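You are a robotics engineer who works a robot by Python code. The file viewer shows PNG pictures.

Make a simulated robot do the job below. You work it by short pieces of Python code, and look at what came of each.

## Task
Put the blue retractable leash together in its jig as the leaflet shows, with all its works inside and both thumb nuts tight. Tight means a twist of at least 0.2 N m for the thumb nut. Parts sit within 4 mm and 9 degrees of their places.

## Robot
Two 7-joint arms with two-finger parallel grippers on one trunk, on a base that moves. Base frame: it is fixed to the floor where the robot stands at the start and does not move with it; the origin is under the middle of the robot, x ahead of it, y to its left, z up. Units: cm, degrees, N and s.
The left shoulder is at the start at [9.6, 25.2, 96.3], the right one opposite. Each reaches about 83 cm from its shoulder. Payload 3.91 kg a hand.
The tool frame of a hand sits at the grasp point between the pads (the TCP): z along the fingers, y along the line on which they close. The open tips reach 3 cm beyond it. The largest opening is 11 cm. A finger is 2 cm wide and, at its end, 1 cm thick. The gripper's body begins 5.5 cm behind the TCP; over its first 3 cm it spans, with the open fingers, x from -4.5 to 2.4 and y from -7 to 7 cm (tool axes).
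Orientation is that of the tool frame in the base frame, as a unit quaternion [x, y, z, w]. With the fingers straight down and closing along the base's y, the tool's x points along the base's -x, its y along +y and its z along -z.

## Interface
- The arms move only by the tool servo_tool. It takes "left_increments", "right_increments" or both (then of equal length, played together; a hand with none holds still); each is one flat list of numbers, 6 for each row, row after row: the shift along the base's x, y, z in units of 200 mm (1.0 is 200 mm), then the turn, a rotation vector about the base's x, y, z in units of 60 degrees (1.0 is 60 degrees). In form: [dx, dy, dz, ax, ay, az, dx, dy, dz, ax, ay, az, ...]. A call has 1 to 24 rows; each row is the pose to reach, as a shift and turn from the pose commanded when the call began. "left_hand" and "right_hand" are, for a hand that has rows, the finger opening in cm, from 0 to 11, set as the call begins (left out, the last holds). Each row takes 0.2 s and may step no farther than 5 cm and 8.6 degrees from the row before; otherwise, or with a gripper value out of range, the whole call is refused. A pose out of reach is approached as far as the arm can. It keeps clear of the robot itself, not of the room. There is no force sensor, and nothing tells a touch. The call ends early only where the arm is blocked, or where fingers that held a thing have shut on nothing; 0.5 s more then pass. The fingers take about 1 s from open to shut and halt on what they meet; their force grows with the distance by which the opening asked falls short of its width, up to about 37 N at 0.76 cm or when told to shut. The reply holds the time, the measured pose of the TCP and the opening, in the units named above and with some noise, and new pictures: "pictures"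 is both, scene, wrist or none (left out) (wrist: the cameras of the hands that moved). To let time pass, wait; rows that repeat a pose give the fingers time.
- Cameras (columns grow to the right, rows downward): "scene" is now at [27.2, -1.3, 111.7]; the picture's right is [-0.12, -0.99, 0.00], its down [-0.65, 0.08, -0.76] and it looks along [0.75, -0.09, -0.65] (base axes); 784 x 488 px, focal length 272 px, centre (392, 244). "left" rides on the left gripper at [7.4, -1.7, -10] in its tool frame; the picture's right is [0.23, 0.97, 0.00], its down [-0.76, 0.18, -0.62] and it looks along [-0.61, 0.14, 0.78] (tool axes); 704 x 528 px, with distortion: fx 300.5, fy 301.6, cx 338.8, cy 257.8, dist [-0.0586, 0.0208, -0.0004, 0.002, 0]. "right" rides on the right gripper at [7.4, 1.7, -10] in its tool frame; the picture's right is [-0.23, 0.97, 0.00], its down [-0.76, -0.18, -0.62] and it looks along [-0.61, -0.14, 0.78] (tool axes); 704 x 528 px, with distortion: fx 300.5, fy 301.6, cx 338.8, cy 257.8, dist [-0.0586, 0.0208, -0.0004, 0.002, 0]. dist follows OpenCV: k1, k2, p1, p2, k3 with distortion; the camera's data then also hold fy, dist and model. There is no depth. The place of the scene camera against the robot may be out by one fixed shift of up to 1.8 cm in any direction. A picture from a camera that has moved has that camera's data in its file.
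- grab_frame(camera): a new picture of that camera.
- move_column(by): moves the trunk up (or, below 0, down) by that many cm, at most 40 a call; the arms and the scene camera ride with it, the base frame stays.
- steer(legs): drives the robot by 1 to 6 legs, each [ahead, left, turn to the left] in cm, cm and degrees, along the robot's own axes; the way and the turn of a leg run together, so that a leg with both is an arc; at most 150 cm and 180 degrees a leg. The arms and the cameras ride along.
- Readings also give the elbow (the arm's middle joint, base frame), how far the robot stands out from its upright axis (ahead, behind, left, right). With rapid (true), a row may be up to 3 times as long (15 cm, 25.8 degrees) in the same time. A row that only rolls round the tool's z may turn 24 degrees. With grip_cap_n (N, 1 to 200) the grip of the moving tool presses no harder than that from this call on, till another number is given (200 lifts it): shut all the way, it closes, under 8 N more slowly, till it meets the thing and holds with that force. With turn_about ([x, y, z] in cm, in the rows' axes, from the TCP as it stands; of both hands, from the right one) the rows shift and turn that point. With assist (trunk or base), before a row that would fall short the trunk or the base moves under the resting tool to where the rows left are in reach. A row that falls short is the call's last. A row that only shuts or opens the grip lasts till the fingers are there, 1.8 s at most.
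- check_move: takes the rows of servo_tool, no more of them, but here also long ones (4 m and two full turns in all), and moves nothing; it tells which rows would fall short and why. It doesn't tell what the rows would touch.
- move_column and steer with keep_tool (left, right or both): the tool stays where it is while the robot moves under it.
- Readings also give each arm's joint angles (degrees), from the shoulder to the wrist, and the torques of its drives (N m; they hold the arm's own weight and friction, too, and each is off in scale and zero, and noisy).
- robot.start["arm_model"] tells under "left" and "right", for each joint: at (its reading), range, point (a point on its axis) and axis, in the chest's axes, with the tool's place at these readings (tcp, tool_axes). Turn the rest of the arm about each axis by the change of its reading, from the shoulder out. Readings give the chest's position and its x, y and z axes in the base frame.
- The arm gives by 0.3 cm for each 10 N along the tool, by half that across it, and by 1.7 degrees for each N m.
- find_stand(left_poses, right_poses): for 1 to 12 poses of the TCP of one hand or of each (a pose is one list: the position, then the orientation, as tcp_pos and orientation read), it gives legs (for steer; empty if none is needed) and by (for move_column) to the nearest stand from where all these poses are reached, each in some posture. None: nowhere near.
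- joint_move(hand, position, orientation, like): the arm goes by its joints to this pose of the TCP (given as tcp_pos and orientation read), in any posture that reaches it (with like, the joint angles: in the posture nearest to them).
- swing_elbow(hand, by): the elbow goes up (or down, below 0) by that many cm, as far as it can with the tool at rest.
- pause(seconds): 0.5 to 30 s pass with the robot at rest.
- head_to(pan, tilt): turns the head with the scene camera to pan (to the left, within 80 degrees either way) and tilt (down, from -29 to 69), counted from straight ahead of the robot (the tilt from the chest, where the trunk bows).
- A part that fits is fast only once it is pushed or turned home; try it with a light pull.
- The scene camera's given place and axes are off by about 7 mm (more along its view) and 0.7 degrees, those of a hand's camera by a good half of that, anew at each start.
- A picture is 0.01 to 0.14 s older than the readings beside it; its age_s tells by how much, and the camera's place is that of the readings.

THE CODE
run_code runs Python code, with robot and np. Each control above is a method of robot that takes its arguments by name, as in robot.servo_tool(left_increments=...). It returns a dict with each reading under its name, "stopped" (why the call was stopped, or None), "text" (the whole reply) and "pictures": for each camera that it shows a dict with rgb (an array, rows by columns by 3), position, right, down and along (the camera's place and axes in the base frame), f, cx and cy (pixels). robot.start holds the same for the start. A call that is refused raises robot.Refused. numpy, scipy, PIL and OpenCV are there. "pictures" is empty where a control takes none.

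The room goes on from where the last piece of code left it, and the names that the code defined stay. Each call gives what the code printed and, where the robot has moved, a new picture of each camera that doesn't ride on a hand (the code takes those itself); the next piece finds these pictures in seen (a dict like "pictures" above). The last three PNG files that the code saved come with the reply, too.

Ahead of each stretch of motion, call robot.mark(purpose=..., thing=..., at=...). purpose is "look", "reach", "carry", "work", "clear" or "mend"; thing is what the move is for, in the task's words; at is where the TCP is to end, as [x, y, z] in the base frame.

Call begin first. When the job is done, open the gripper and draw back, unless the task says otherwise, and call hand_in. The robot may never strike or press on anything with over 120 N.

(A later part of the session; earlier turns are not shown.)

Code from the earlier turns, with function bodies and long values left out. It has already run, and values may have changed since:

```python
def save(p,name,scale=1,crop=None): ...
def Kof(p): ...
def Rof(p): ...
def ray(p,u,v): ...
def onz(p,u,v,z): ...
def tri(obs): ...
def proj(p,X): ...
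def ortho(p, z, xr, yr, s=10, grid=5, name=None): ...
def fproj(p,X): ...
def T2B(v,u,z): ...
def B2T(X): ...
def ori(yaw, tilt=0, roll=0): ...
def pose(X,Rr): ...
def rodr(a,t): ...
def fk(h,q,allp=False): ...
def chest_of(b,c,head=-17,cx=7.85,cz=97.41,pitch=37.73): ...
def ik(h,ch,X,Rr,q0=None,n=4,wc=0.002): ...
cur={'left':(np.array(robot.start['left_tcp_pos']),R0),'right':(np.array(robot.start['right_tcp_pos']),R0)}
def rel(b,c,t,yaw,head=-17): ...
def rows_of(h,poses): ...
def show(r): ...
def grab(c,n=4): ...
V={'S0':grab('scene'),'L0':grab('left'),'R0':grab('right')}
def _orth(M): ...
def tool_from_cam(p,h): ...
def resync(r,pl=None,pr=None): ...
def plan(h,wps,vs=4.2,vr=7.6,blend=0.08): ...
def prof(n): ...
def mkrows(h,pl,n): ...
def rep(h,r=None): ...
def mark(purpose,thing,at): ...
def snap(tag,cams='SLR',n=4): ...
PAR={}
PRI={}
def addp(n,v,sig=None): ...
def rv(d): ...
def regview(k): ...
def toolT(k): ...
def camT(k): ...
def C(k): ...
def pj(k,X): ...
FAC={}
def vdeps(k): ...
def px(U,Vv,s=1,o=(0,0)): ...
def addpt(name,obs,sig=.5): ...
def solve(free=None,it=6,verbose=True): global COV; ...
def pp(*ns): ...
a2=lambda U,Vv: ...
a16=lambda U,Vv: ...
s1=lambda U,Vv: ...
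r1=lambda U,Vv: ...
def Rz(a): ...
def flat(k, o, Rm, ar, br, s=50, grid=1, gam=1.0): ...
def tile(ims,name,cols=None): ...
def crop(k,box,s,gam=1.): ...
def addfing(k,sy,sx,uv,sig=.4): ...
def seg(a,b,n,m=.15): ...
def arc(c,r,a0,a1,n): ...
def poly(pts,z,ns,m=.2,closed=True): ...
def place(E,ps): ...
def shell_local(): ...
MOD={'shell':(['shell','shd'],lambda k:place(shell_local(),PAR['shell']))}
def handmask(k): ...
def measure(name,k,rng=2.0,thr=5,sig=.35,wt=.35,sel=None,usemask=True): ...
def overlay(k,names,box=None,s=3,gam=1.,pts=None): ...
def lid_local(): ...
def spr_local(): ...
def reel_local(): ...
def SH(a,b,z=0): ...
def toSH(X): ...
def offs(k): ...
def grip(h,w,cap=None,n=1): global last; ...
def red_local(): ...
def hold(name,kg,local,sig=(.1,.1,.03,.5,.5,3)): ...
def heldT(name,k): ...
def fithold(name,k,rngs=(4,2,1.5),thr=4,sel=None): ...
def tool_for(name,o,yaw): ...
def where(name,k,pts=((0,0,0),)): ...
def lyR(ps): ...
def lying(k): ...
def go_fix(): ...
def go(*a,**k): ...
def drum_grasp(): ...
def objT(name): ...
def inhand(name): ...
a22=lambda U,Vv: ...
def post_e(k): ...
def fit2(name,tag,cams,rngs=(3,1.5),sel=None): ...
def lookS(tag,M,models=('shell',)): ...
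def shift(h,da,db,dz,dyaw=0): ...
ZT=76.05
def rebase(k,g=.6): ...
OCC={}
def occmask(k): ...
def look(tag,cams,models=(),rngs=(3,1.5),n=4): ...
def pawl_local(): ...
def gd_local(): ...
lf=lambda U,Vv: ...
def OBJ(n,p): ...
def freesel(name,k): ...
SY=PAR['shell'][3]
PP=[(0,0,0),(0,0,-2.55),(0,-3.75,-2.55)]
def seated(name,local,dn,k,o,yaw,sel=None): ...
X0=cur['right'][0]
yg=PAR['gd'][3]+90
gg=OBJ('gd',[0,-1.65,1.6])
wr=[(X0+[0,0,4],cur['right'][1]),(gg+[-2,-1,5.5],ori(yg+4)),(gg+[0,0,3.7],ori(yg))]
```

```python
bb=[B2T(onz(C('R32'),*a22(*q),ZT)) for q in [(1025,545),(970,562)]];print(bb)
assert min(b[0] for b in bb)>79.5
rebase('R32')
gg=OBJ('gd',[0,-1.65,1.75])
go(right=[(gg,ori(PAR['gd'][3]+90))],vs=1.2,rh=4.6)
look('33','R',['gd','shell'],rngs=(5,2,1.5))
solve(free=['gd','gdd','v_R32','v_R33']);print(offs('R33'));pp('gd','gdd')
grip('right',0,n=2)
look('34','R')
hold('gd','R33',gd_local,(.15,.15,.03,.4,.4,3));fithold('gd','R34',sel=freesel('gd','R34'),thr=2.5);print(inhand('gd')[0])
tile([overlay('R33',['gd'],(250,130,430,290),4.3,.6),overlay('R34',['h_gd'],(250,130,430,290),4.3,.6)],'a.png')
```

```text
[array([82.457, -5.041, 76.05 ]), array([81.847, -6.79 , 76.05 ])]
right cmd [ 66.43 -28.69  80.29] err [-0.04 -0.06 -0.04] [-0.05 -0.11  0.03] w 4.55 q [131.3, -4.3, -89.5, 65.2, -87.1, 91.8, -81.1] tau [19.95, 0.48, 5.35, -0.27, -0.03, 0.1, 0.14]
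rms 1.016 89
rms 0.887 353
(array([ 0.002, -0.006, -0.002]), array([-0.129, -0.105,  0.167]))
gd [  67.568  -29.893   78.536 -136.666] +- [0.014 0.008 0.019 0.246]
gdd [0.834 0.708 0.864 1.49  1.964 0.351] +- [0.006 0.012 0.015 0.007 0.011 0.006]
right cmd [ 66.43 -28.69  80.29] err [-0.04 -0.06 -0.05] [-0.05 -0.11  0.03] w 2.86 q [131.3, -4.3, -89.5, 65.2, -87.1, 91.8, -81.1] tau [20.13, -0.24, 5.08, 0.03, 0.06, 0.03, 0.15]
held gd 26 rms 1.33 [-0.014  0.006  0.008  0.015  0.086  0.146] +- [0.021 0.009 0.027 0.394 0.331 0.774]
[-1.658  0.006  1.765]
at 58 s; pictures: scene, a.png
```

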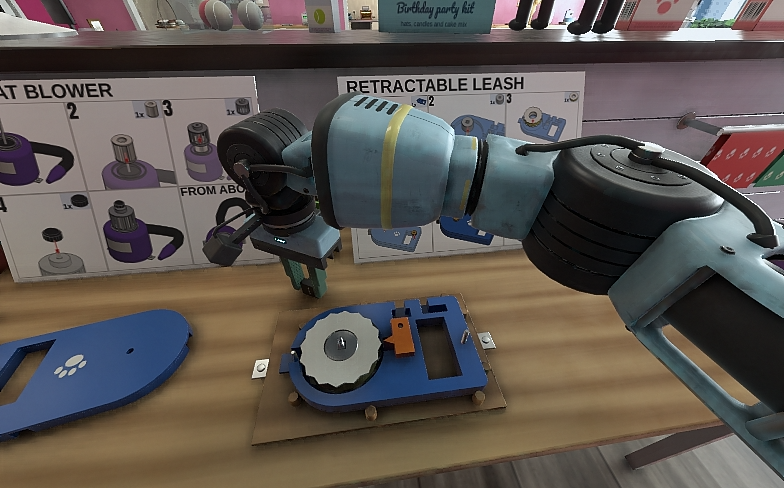

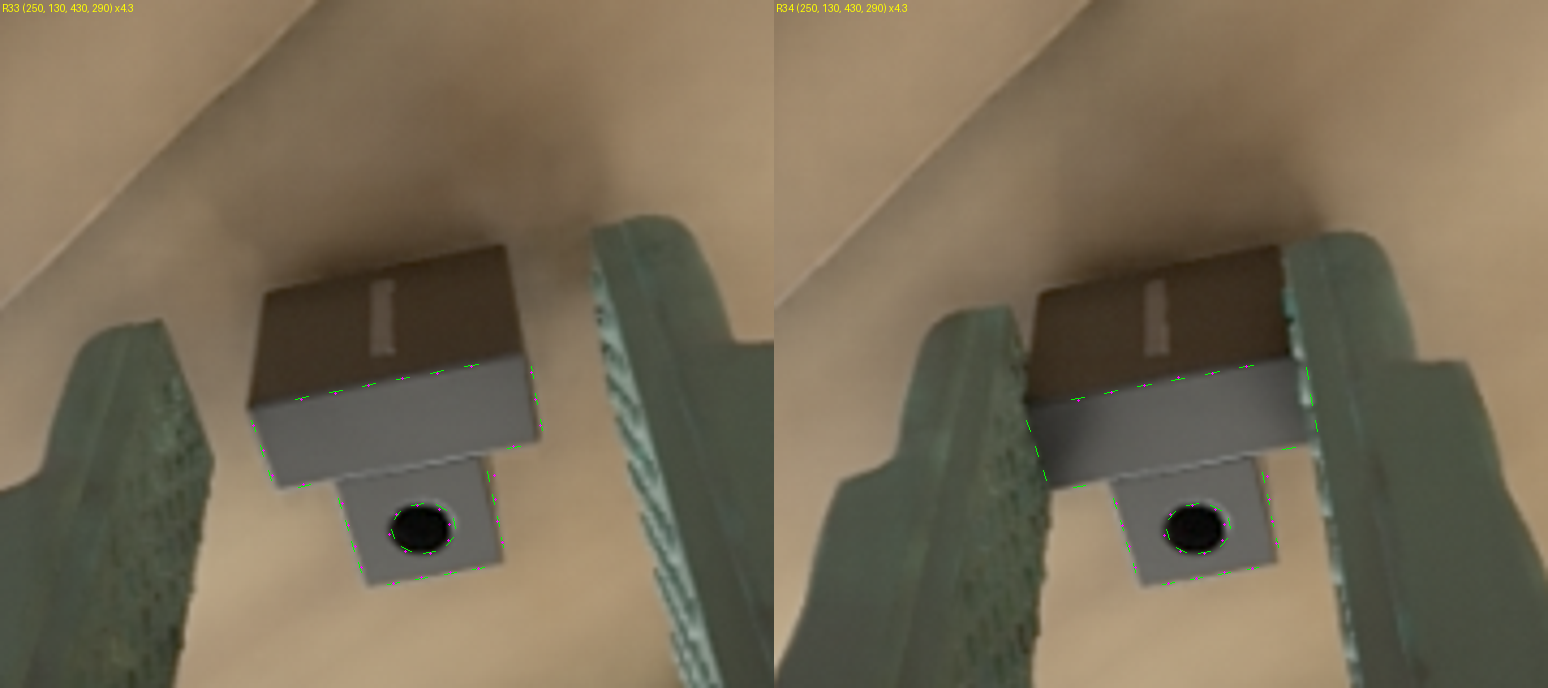

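```python
addpt('pinG',{'R28':a22(1353,209),'L24':a22(909,618)});addpt('tip1',{'R28':a22(1109,297),'L24':a22(733,543),'L21':a22(736,465),'L15':px(714,586,5,(200,100))});addpt('tip2',{'R28':a22(377,404),'L13':a22(918,11)})
solve(free=['p_pinG','p_tip1','p_tip2'])
for n in ['pinG','tip1','tip2']:print(n,toSH(PAR['p_'+n]))
rebase('R33');SY=PAR['shell'][3]
Xp,Rp=tool_for('gd',SH(-5.8,0,3.8),SY-90)
mark('carry','black tape guide',Xp-[0,0,2.8])
X0=cur['right'][0]
w=[(X0+[0,0,3.5],cur['right'][1]),(X0+[-2.5,1.5,5],ori(-60)),(Xp+[0,0,1.2],Rp),(Xp,Rp)]
go(right=w,check=True)
go(right=w,vs=2.4)
OCC['h_gd']=2.55
look('35','R',['shell']);fithold('gd','R35',sel=freesel('gd','R35'),thr=2.5)
for rng in (3,1.5): measure('reel2','R35',rng,sel=np.arange(56)>=24);
PP=[(0,0,0),(0,0,-2.5)]
where('gd','R35',PP);print(offs('R35'))
overlay('R35',['shell','h_gd','reel2'],(0,0,704,400),2.2,.8).save('a.png')
```

```text
rms 0.648 40
pinG [-5.821 -0.016  0.538]
tip1 [ 0.012 -0.007  2.575]
tip2 [15.248 -0.988  2.529]
12 rows: every row is in reach
right cmd [ 56.26 -23.15  84.16] err [-0.08 -0.24 -0.06] [0.17 0.02 0.25] w 2.86 q [138.1, -3.0, -88.6, 87.5, -79.7, 91.4, 0.1] tau [17.31, 1.05, 5.69, -0.86, -0.1, -0.08, 0.24]
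rms 1.192 5
held gd 25 rms 1.23 [-0.005 -0.01  -0.004  0.043  0.003 -0.75 ] +- [0.022 0.008 0.028 0.394 0.348 0.879]
gd in shell frame [array([-5.713,  0.007,  3.747]), array([-5.717,  0.001,  1.247])] yaw/pitch/roll [-88.96  -0.13  -0.11]
(array([-0.009, -0.104, -0.059]), array([0.212, 0.041, 0.144]))
at 61 s; pictures: scene, a.png
```

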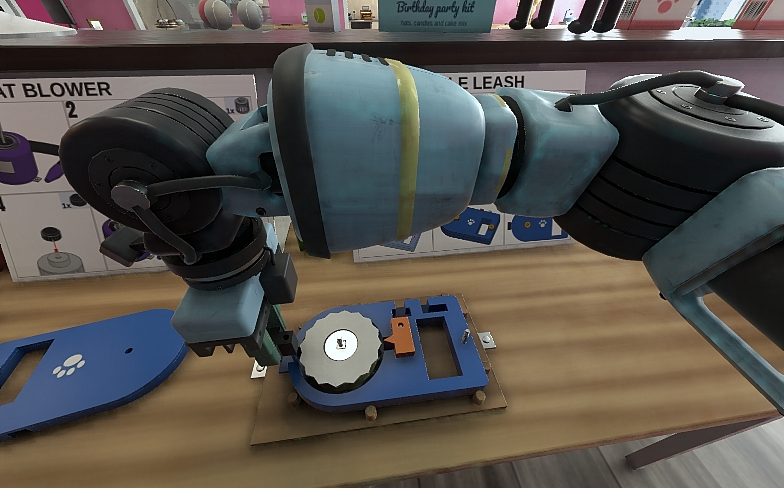

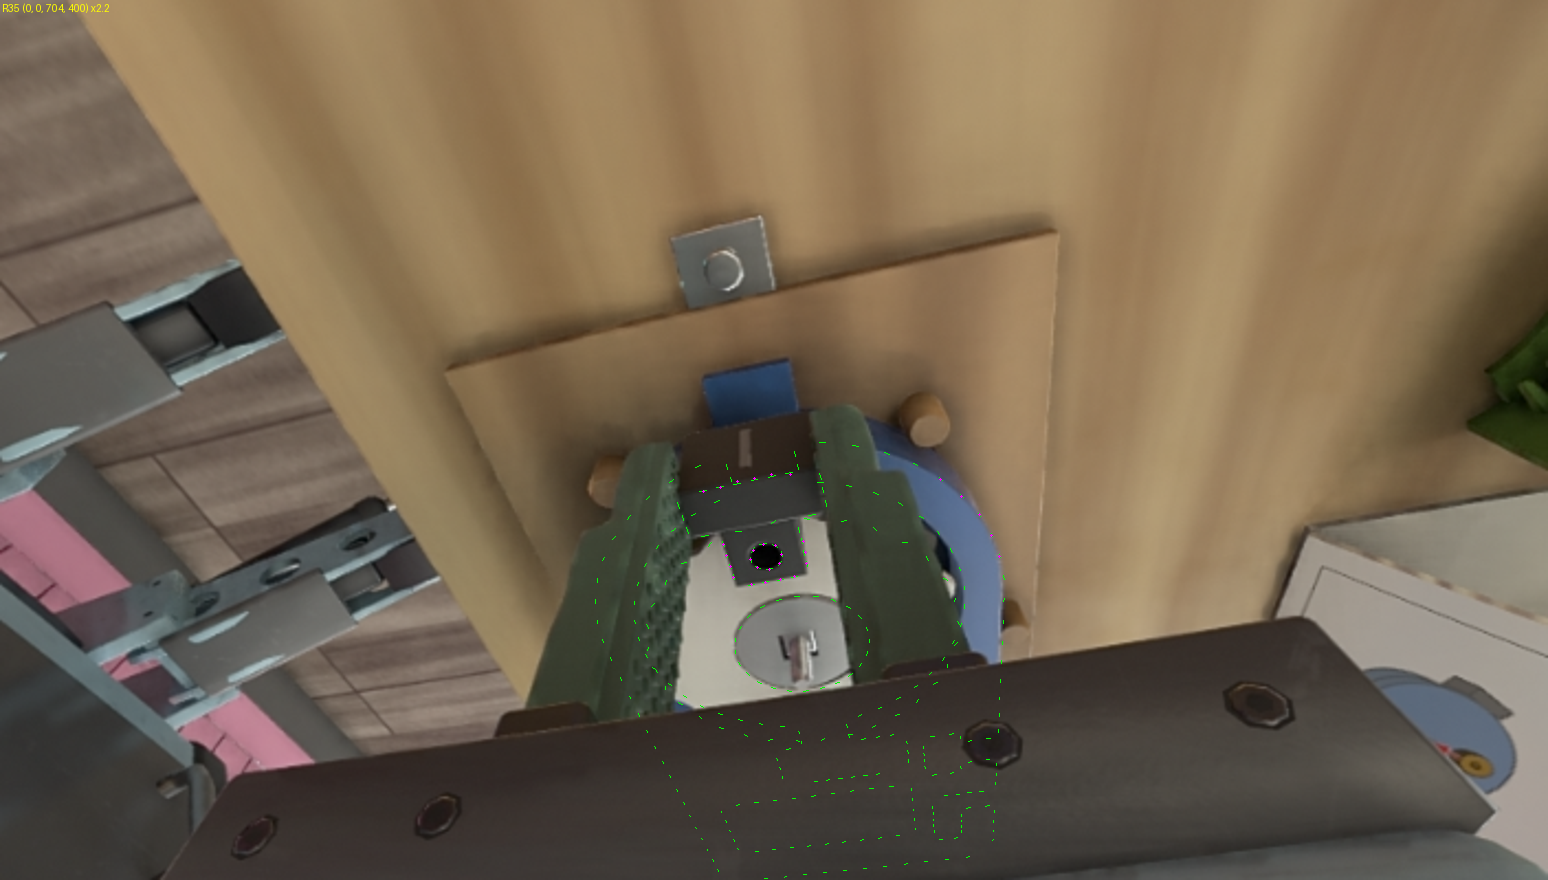

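```python
addpt('jFL',{'L11':a22(510,226),'R35':a22(1058,233),'R32':a22(793,163),'R28':a22(1331,451),'L1':a16(423,137)},.8)
addpt('jNL',{'L11':a22(1019,430),'R35':a22(446,371),'S1':s1(41,1066),'L21':a22(1167,386),'L24':a22(1229,440)},.8)
addpt('tab1',{'R35':a22(789,363)});addpt('tab2',{'R35':a22(703,379)})
addpt('mp1',{'L11':a22(722,379),'R35':a22(762,216),'S1':s1(63,603)});addpt('mp2',{'L11':a22(793,406),'R35':a22(671,238),'S1':s1(38,708)})
solve(free=['p_jFL','p_jNL','p_mp1','p_mp2'])
for n in ['jFL','jNL','jNR','mp1','mp2','tab1','tab2']:print(n,toSH(PAR['p_'+n]))
tile([flat(k,SH(0,0,-2.2),Rz(SY),(-13,-3),(-9.5,9.5),38) for k in ['L11','R35','R28','S1']],'a.png')
```

```text
rms 0.898 32
jFL [-9.461  8.025 -1.817]
jNL [-9.397 -8.154 -2.04 ]
jNR [18.253 -8.132 -2.206]
mp1 [-11.261   1.148  -2.261]
mp2 [-11.251  -1.159  -2.329]
tab1 [-7.799  1.189 -1.605]
tab2 [-7.793 -1.194 -1.623]
at 61 s; pictures: a.png
```

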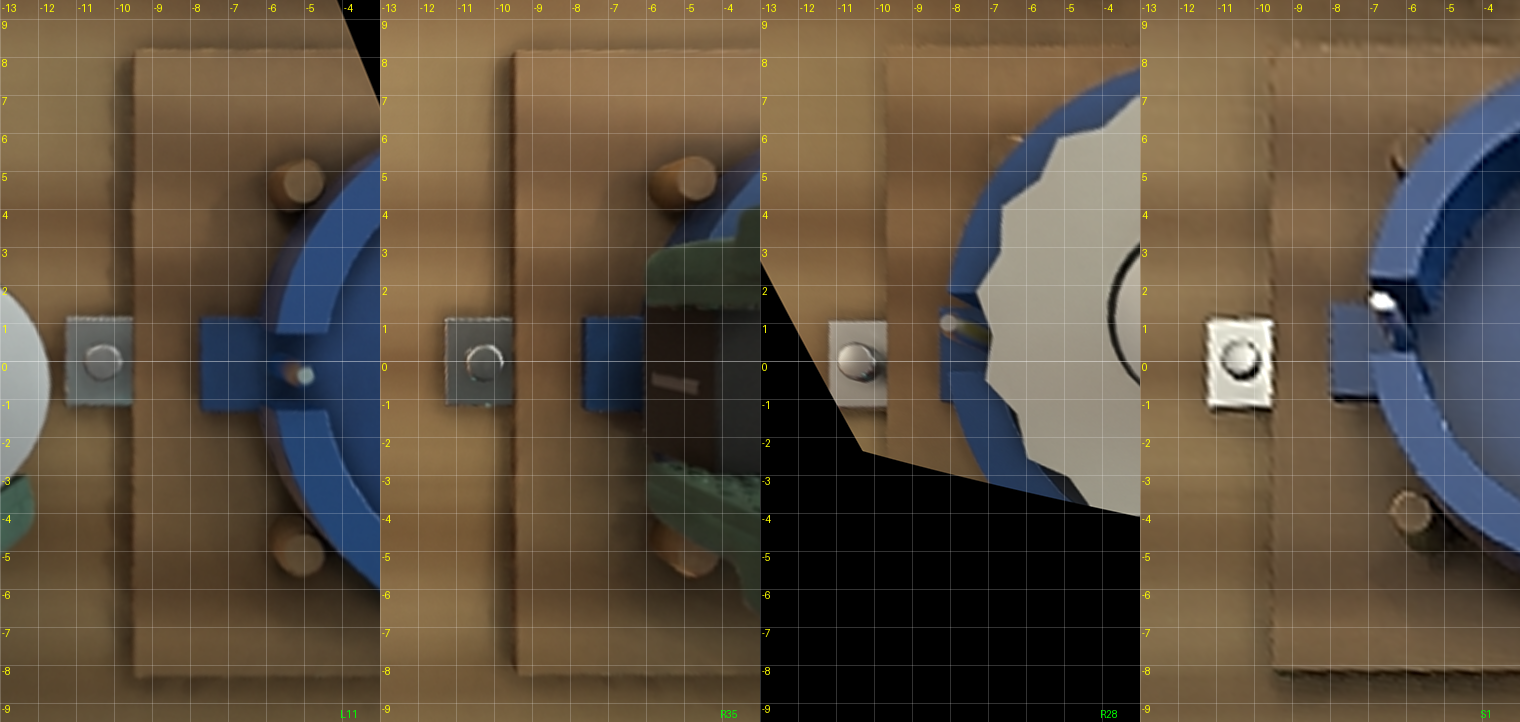

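```python
for n in ['jFL','jNL']:
    for k in [k for k in FAC if k[0]==n]: del FAC[k]
addp('jigd',[-11.25,-9.55,-1.15,1.15,-2.3,-10.35,0,.48,-2.1],.15)
def jig_e(k):
    a0,a1,b0,b1,z,sa,sb,sr,sz=PAR['jigd']
    return place(np.vstack([poly([(a0,b0),(a1,b0),(a1,b1),(a0,b1)],z,[4,0,4,6],.2),seg([-7.7,1.2,-1.6],[-6.6,1.2,-1.6],3),seg([-7.7,-1.2,-1.6],[-6.6,-1.2,-1.6],3)]),PAR['shell'])
MOD['jig']=(['shell','jigd'],jig_e)
MOD['spr2']=(['spr2'],lambda k:place(spr_local(),PAR['spr2']))
for rng in (2,1.5):
    print([measure('jig',k,rng) for k in ['L11','S1','S2','R28','R1','R0','R35']])
    solve(free=['jigd','v_R35','p_mp1','p_mp2'])
pp('jigd','v_R35');where('gd','R35',PP)
M=np.zeros((488,784),np.uint8);M[:385,:302]=1
snap('35','S');regview('S35');V['S35']['mask']=M|occmask('S35')
for rng in (2.5,1.5): measure('shell','S35',rng);solve(free=['v_S35'])
tile([overlay('S35',['shell','h_gd'],(255,315,325,385),11,.6),overlay('R35',['shell','h_gd','jig','spr2'],(270,85,440,325),4,.7)],'a.png')
```

```text
[20, 20, 20, 14, 15, 20, 20]
rms 1.011 150
[20, 20, 19, 14, 15, 20, 20]
rms 0.987 149
jigd [-11.272  -9.55   -1.148   1.152  -2.294 -10.35    0.      0.48   -2.1  ] +- [0.011 0.15  0.011 0.012 0.016 0.15  0.15  0.15  0.15 ]
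v_R35 [ 0.105 -0.001 -0.003  0.001 -0.02   0.042] +- [0.014 0.018 0.042 0.078 0.078 0.071]
gd in shell frame [array([-5.696,  0.013,  3.753]), array([-5.7  ,  0.007,  1.253])] yaw/pitch/roll [-88.95  -0.13  -0.1 ]
rms 0.709 102
rms 0.642 101
at 61 s; pictures: a.png
```

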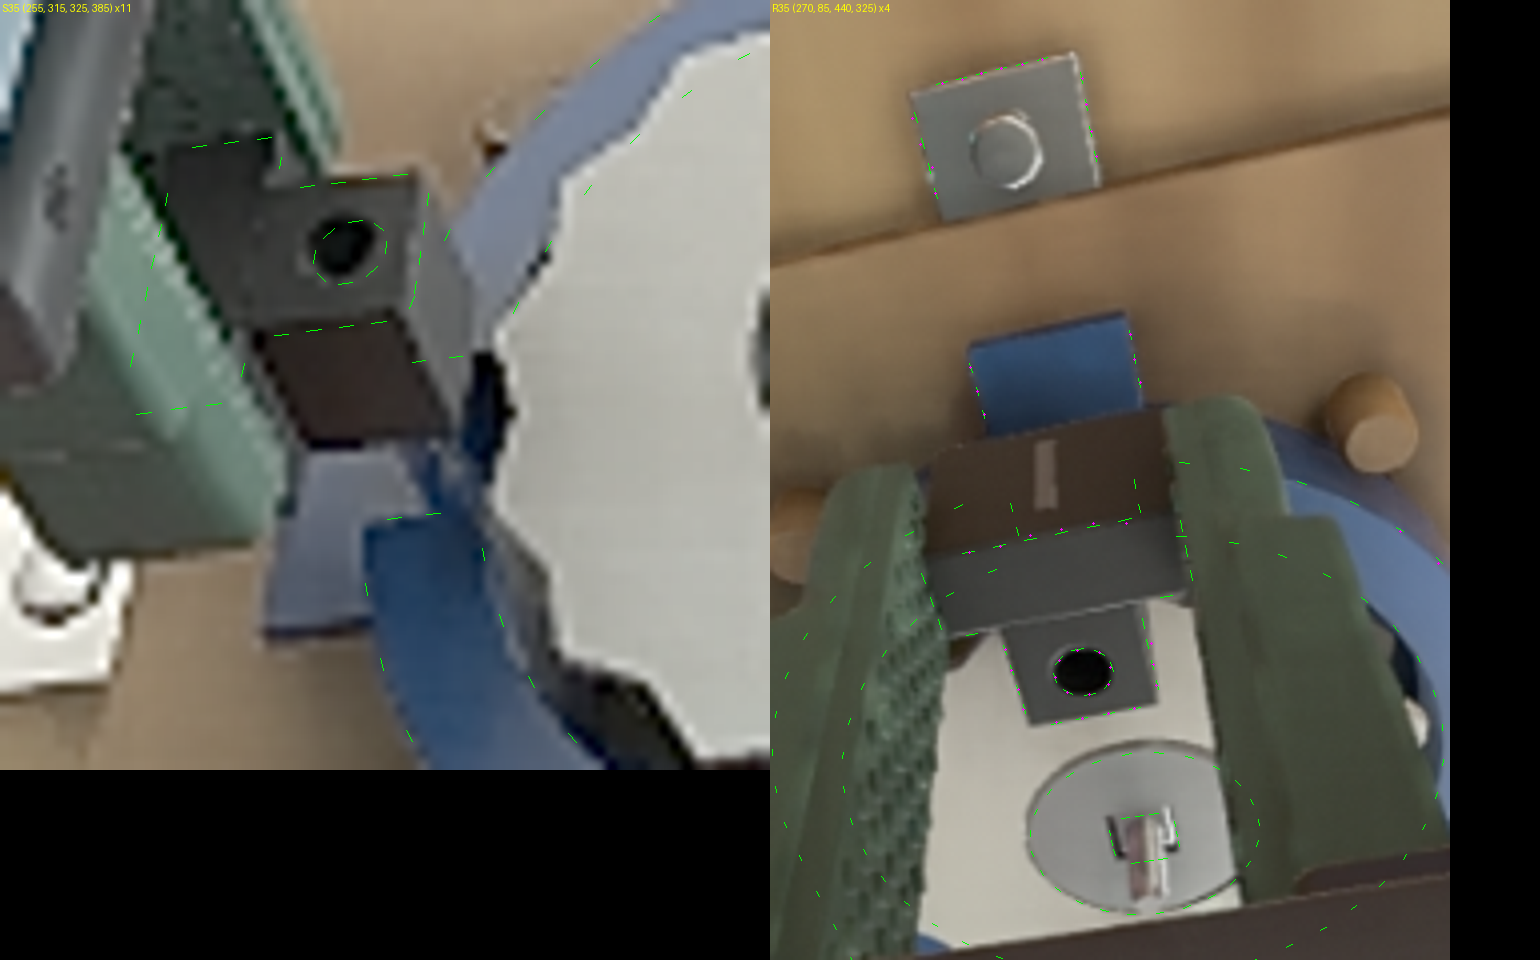

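```python
PAR['d_gd'][5]=0.1;PRI['d_gd']=(PAR['d_gd'].copy(),np.array([.1,.03,.1,.3,1.5,.3]))
go(right=[shift('right',-.08,-.01,-.25),shift('right',-.08,-.01,-1.55)],vs=.4)
look('36','R',['shell','jig']);fithold('gd','R36',sel=freesel('gd','R36'),thr=2.5)
where('gd','R36',PP);print(offs('R36'))
def lookS(tag,M,models=('shell',)):
    snap(tag,'S');regview('S'+tag);V['S'+tag]['mask']=M|occmask('S'+tag)
    for rng in (2.5,1.5):
        for m in models: measure(m,'S'+tag,rng)
        solve(free=['v_S'+tag],verbose=False)
lookS('36',M)
tile([overlay('S36',['shell','h_gd'],(255,315,325,385),11,.6),overlay('R36',['shell','h_gd','jig','spr2'],(270,85,440,325),4,.7)],'a.png')
```

```text
right cmd [ 56.27 -23.07  82.61] err [-0.03 -0.02 -0.01] [0.17 0.02 0.25] w 2.86 q [136.8, -3.3, -89.8, 87.7, -81.0, 90.3, 0.2] tau [17.84, 0.01, 5.68, -1.26, 0.02, -0.16, 0.14]
rms 1.277 18
held gd 25 rms 1.72 [ 0.001 -0.015 -0.016  0.077  0.528  0.047] +- [0.048 0.012 0.063 0.294 0.699 0.285]
gd in shell frame [array([-5.86 ,  0.005,  2.236]), array([-5.882,  0.001, -0.264])] yaw/pitch/roll [-89.72  -0.09  -0.52]
(array([ 0.019, -0.046, -0.036]), array([0.083, 0.006, 0.182]))
at 62 s; pictures: scene, a.png
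```

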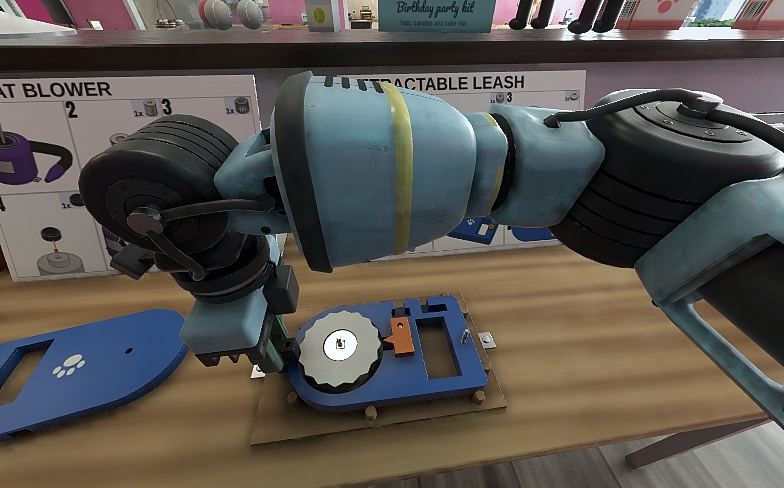

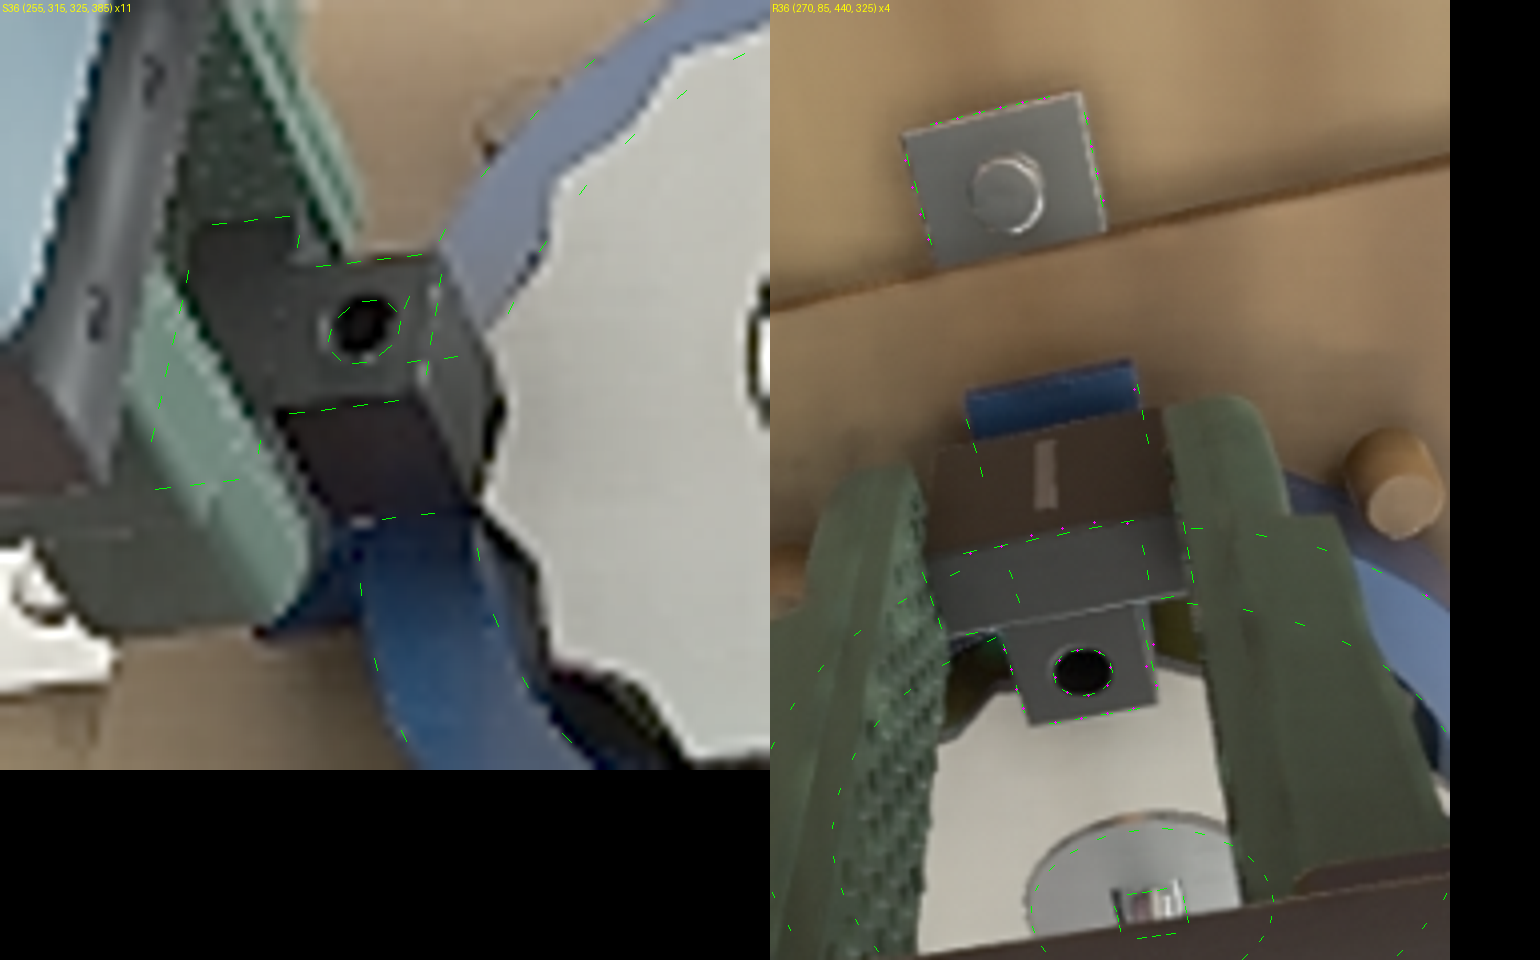

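```python
go(right=[shift('right',.03,0,-1.25)],vs=.7)
look('37','R',['shell','jig']);fithold('gd','R37',sel=freesel('gd','R37'),thr=2.5)
where('gd','R37',PP);print(offs('R37'))
assert toSH(heldT('gd','R37')[0])[2]<1.2
mark('clear','black tape guide',cur['right'][0]+[0,0,4])
grip('right',4.2)
look('38','R',['shell','jig']);lookS('38',M);del OCC['h_gd']
seated('gd',gd_local,'gdd','R38',SH(-5.8,0,.97),SY-90)
tile([overlay('S38',['shell','gd2'],(255,315,325,385),11,.6),overlay('R38',['shell','gd2','jig','spr2'],(270,85,440,325),4,.7)],'a.png')
for k in ['R35','R36','R37','R38']:
    for m in ['shell','jig','reel2']: FAC.pop((m,k),None)
```

```text
right cmd [ 56.26 -23.1   81.36] err [-0.11 -0.03 -0.04] [0.11 0.11 0.09] w 2.86 q [135.7, -3.1, -90.8, 88.3, -82.1, 89.2, 0.5] tau [17.25, 0.68, 5.98, -1.1, -0.07, 0.0, 0.23]
rms 1.142 14
held gd 25 rms 1.46 [ 0.031 -0.005 -0.063  0.065 -2.025  0.064] +- [0.046 0.011 0.061 0.297 0.741 0.288]
gd in shell frame [array([-5.876, -0.052,  1.005]), array([-5.786, -0.058, -1.493])] yaw/pitch/roll [-89.81  -0.14   2.08]
(array([-0.036, -0.01 , -0.065]), array([0.057, 0.084, 0.105]))
right cmd [ 56.26 -23.1   81.36] err [-0.11 -0.02 -0.03] [0.27 0.09 0.09] w 4.18 q [135.7, -3.1, -90.8, 88.3, -82.1, 89.2, 0.5] tau [17.42, 1.19, 5.91, -0.52, 0.04, 0.06, 0.14]
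rms 1.157 12
gd seated at [-5.86  -0.039  0.931] -89.86
at 64 s; pictures: scene, a.png
```

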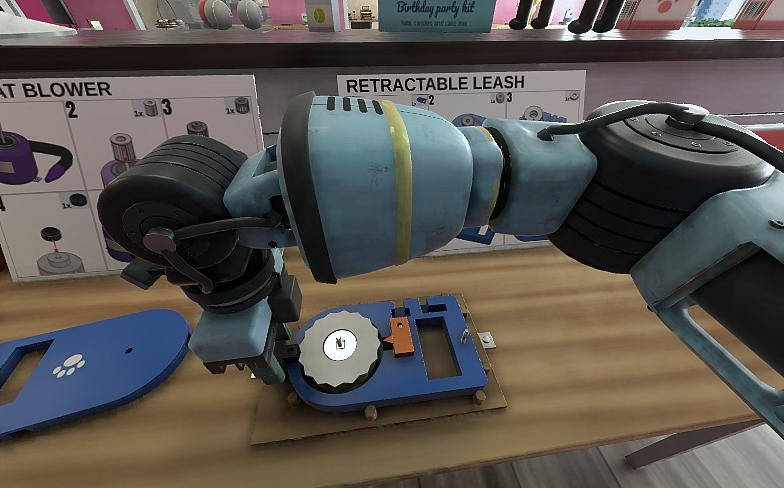

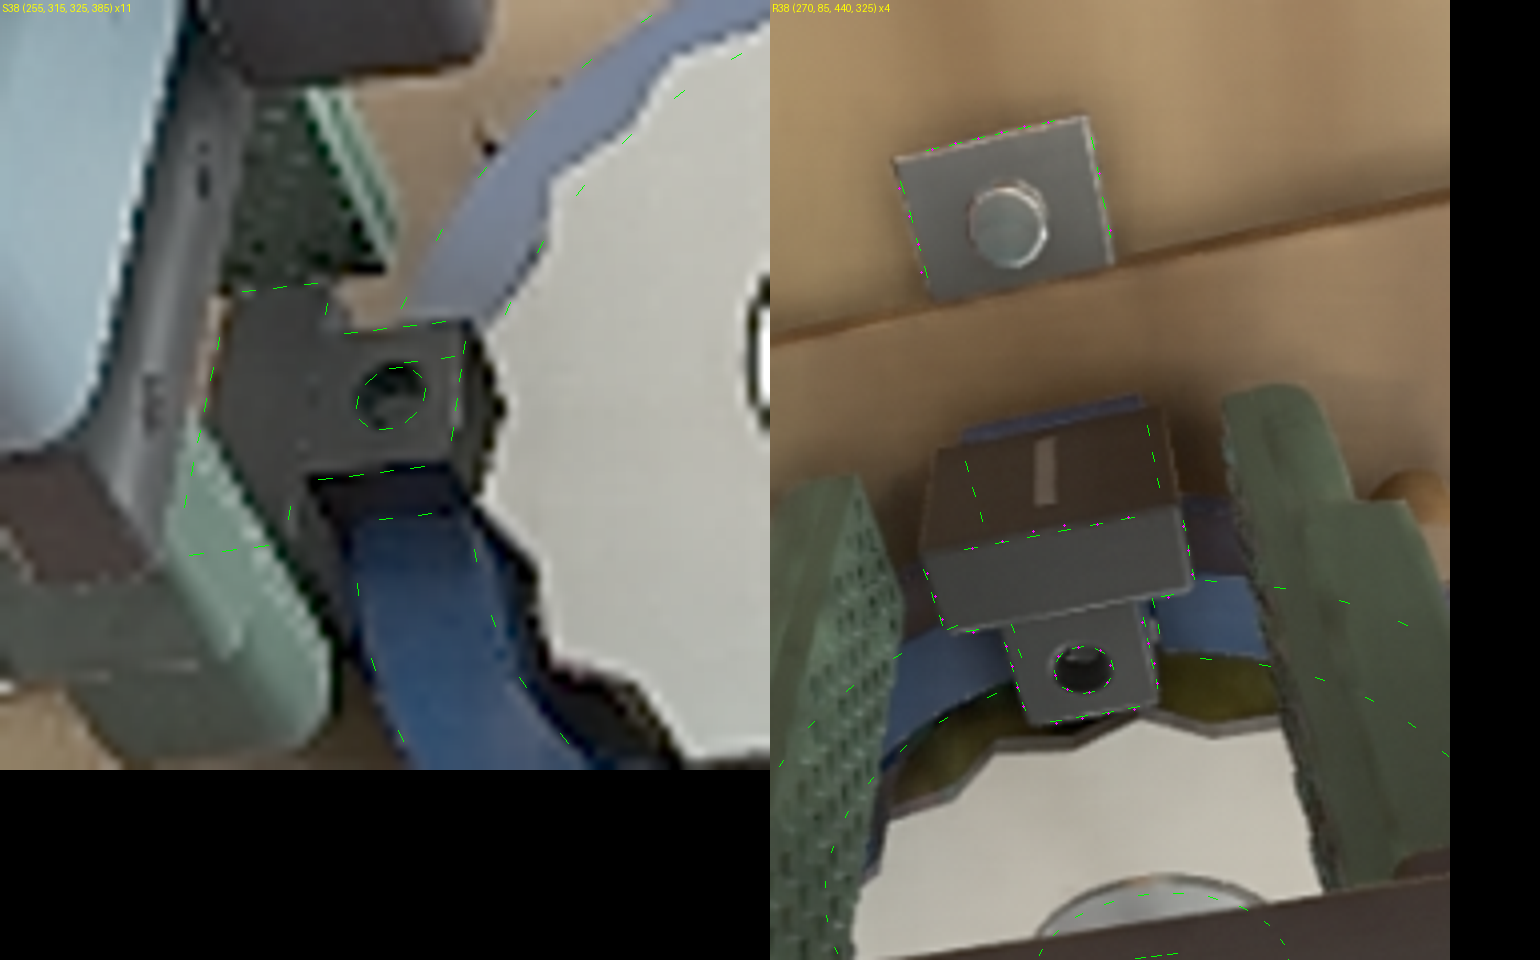

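```python
X0=cur['right'][0]
wr=[(X0+[0,0,5.5],cur['right'][1]),(T2B(55,-22,90),ori(-107)),(T2B(52,-47,91),ori(-107))]
mark('clear','black tape guide',wr[-1][0])
go(right=wr)
rebase('L25');pp('red')
gr=OBJ('red',[0,2.55,2.1])
mark('reach','red button',gr)
go(left=[(gr,ori(PAR['red'][3]+90))],lh=3.2,vs=1.5)
look('39','L',['red','lid'],rngs=(5,2,1.5));print(offs('L39'))
solve(free=['red','redd','v_L39','v_L25']);pp('red','redd')
X,Rm=toolT('L39');print(Rm.T@(PAR['red'][:3]-X))
grip('left',0,n=2)
look('40','L')
hold('red','L39',red_local,(.15,.15,.03,.4,.4,2));fithold('red','L40',sel=freesel('red','L40'),thr=2.5);print(inhand('red')[0])
tile([overlay('L39',['red'],(250,110,430,290),4.3,.6),overlay('L40',['h_red'],(250,110,430,290),4.3,.6)],'a.png')
```

```text
right cmd [ 35.99 -60.15  91.  ] err [-0.13 -0.04 -0.04] [0.09 0.07 0.17] w 4.18 q [141.5, 73.3, -74.8, 134.4, -66.7, 106.9, -25.2] tau [9.93, -4.54, 4.76, -2.32, 0.0, 0.15, 0.11]
red [63.795 18.651 78.575 58.868] +- [0.]
left cmd [61.61 19.97 80.68] err [-0.03  0.02  0.01] [ 0.03  0.11 -0.19] w 3.17 q [136.6, 99.7, -91.5, 115.3, -88.3, 97.1, 1.5] tau [4.69, -1.95, 7.94, -0.12, -0.08, -0.11, 0.02]
rms 0.824 49
(array([-0.01 ,  0.026, -0.041]), array([ 0.008,  0.099, -0.17 ]))
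rms 0.794 269
red [63.794 18.654 78.576 58.942] +- [0.005 0.008 0.014 0.15 ]
redd [1.238 1.277 0.634 3.724] +- [0.005 0.008 0.003 0.008]
[2.574 0.005 2.054]
left cmd [61.61 19.97 80.68] err [-0.03  0.03 -0.01] [ 0.03  0.11 -0.19] w 1.17 q [136.6, 99.7, -91.6, 115.3, -88.3, 97.1, 1.5] tau [5.26, -2.54, 8.14, -0.3, -0.03, -0.04, -0.03]
held red 12 rms 0.66 [-0.016 -0.026  0.005 -0.015  0.113  0.056] +- [0.017 0.012 0.027 0.395 0.344 0.796]
[ 2.558 -0.021  2.059]
at 69 s; pictures: scene, a.png
```

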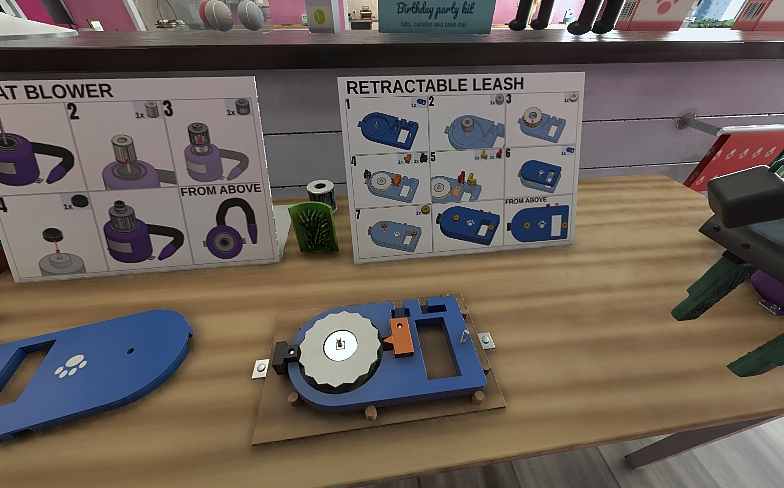

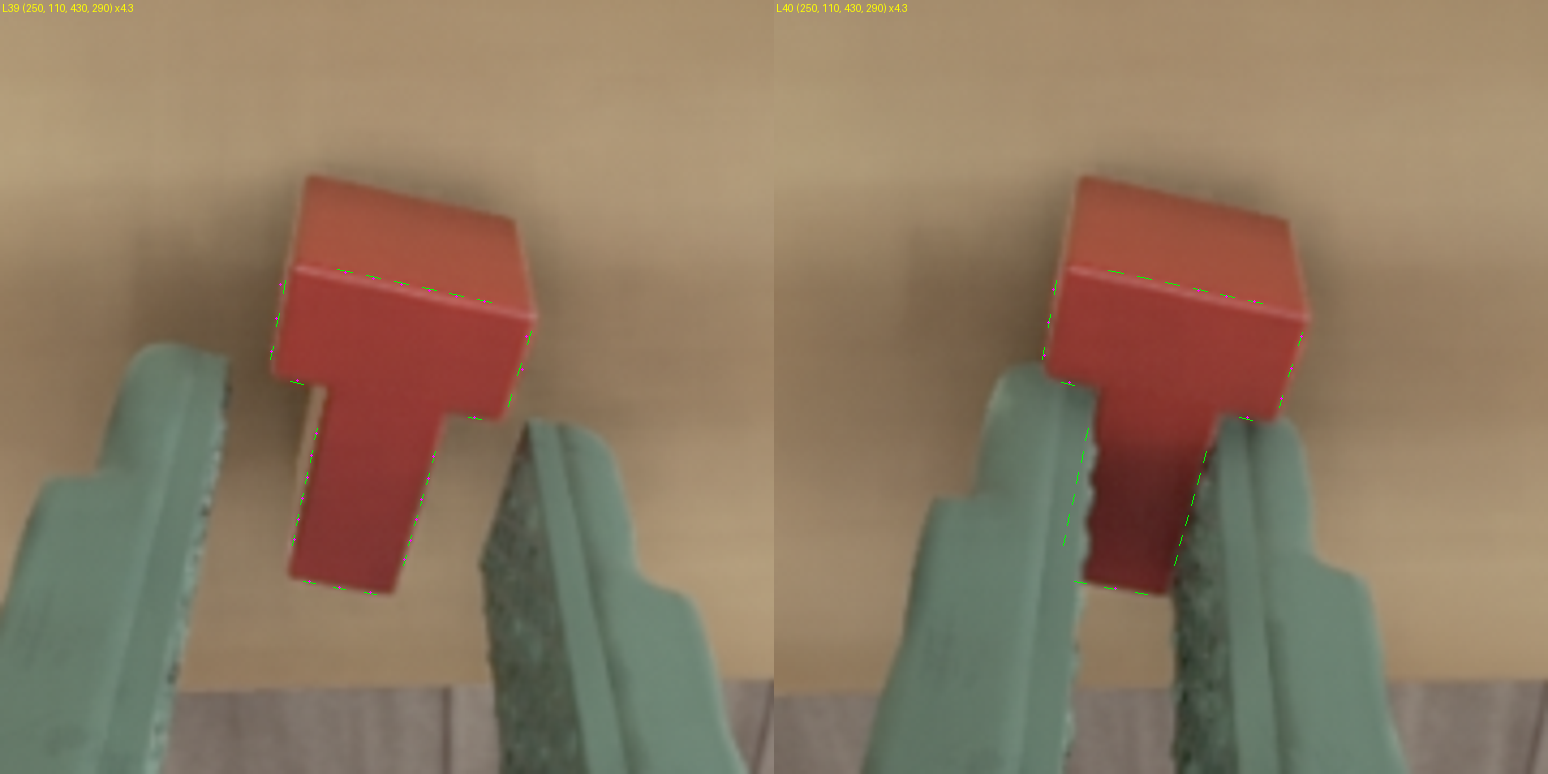

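```python
rebase('L39');SY=PAR['shell'][3]
Xp,Rp=tool_for('red',SH(8.1,3.66,3.35),SY)
mark('carry','red button',Xp-[0,0,2.4])
X0=cur['left'][0]
w=[(X0+[0,0,4],ori(147)),(X0+[0,-8,6.5],ori(120)),(Xp+[1.5,5,3],ori(-5)),(Xp+[0,0,2],Rp),(Xp,Rp)]
go(left=w,check=True)
go(left=w,vs=3.2)
OCC['h_red']=2.55
look('41','L',['shell']);fithold('red','L41',sel=freesel('red','L41'),thr=2.5)
PP=[(0,0,0),(0,0,-2.55),(0,2.7,-2.55)]
where('red','L41',PP);print(offs('L41'))
overlay('L41',['shell','h_red'],(0,0,704,400),2.2,.8).save('a.png')
```

```text
26 rows: every row is in reach
left cmd [ 57.68 -39.84  84.02] err [0.02 0.07 0.03] [ 0.11 -0.04  0.21] w 1.17 q [134.6, 3.7, -87.1, 83.3, -83.7, 94.1, -99.8] tau [17.36, 0.25, 8.39, -0.71, -0.07, -0.08, 0.02]
rms 0.602 64
held red 14 rms 1.37 [-0.055 -0.016  0.    -0.032  0.239 -0.393] +- [0.015 0.013 0.028 0.395 0.362 0.755]
red in shell frame [array([8.211, 3.752, 3.325]), array([8.21 , 3.744, 0.775]), array([8.173, 6.444, 0.767])] yaw/pitch/roll [ 0.79  0.03 -0.17]
(array([ 0.021, -0.118, -0.032]), array([0.026, 0.043, 0.343]))
at 75 s; pictures: scene, a.png
```

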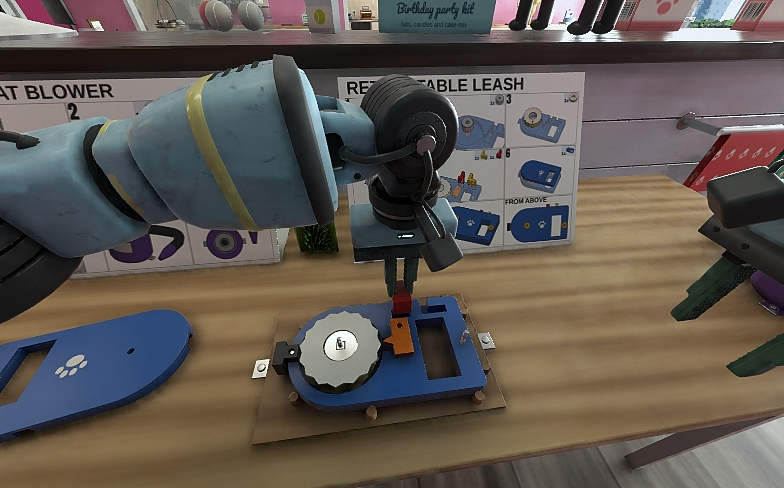

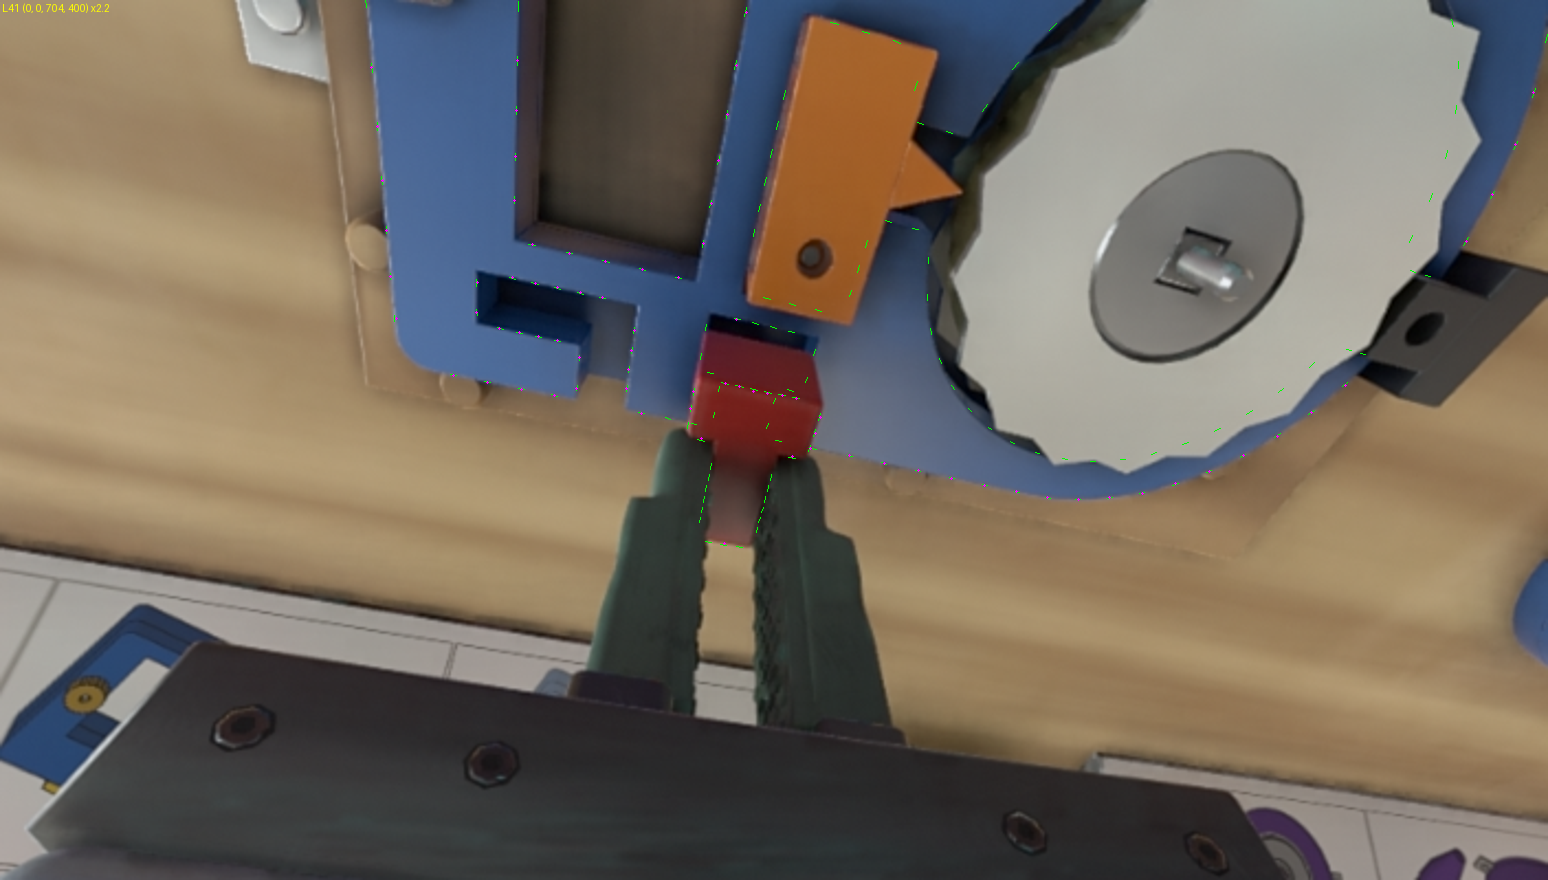

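```python
PAR['d_red'][:]=[-.025,-.022,.005,0,.1,0];where('red','L41',PP)
go(left=[shift('left',-.095,-.055,-.15,-.35),shift('left',-.095,-.055,-1.1,-.35)],vs=.35)
look('42','L',['shell']);where('red','L42',PP);print(offs('L42'))
tile([overlay(k,['h_red','shell'],(270,110,410,270),3.7,.6) for k in ['L40','L41','L42']],'a.png')
```

```text
red in shell frame [array([8.217, 3.722, 3.32 ]), array([8.217, 3.72 , 0.77 ]), array([8.198, 6.42 , 0.768])] yaw/pitch/roll [ 0.4  -0.   -0.03]
left cmd [ 57.66 -39.74  82.92] err [ 0.07 -0.07  0.01] [0.13 0.07 0.09] w 1.17 q [133.7, 4.0, -87.7, 84.0, -84.5, 93.4, -100.0] tau [17.02, 0.98, 8.19, -0.88, -0.06, -0.08, -0.05]
rms 0.498 58
red in shell frame [array([8.114, 3.658, 2.3  ]), array([ 8.112,  3.657, -0.25 ]), array([ 8.118,  6.357, -0.252])] yaw/pitch/roll [-0.13  0.05 -0.02]
(array([ 0.007, -0.132,  0.048]), array([0.074, 0.017, 0.169]))
at 77 s; pictures: scene, a.png
```

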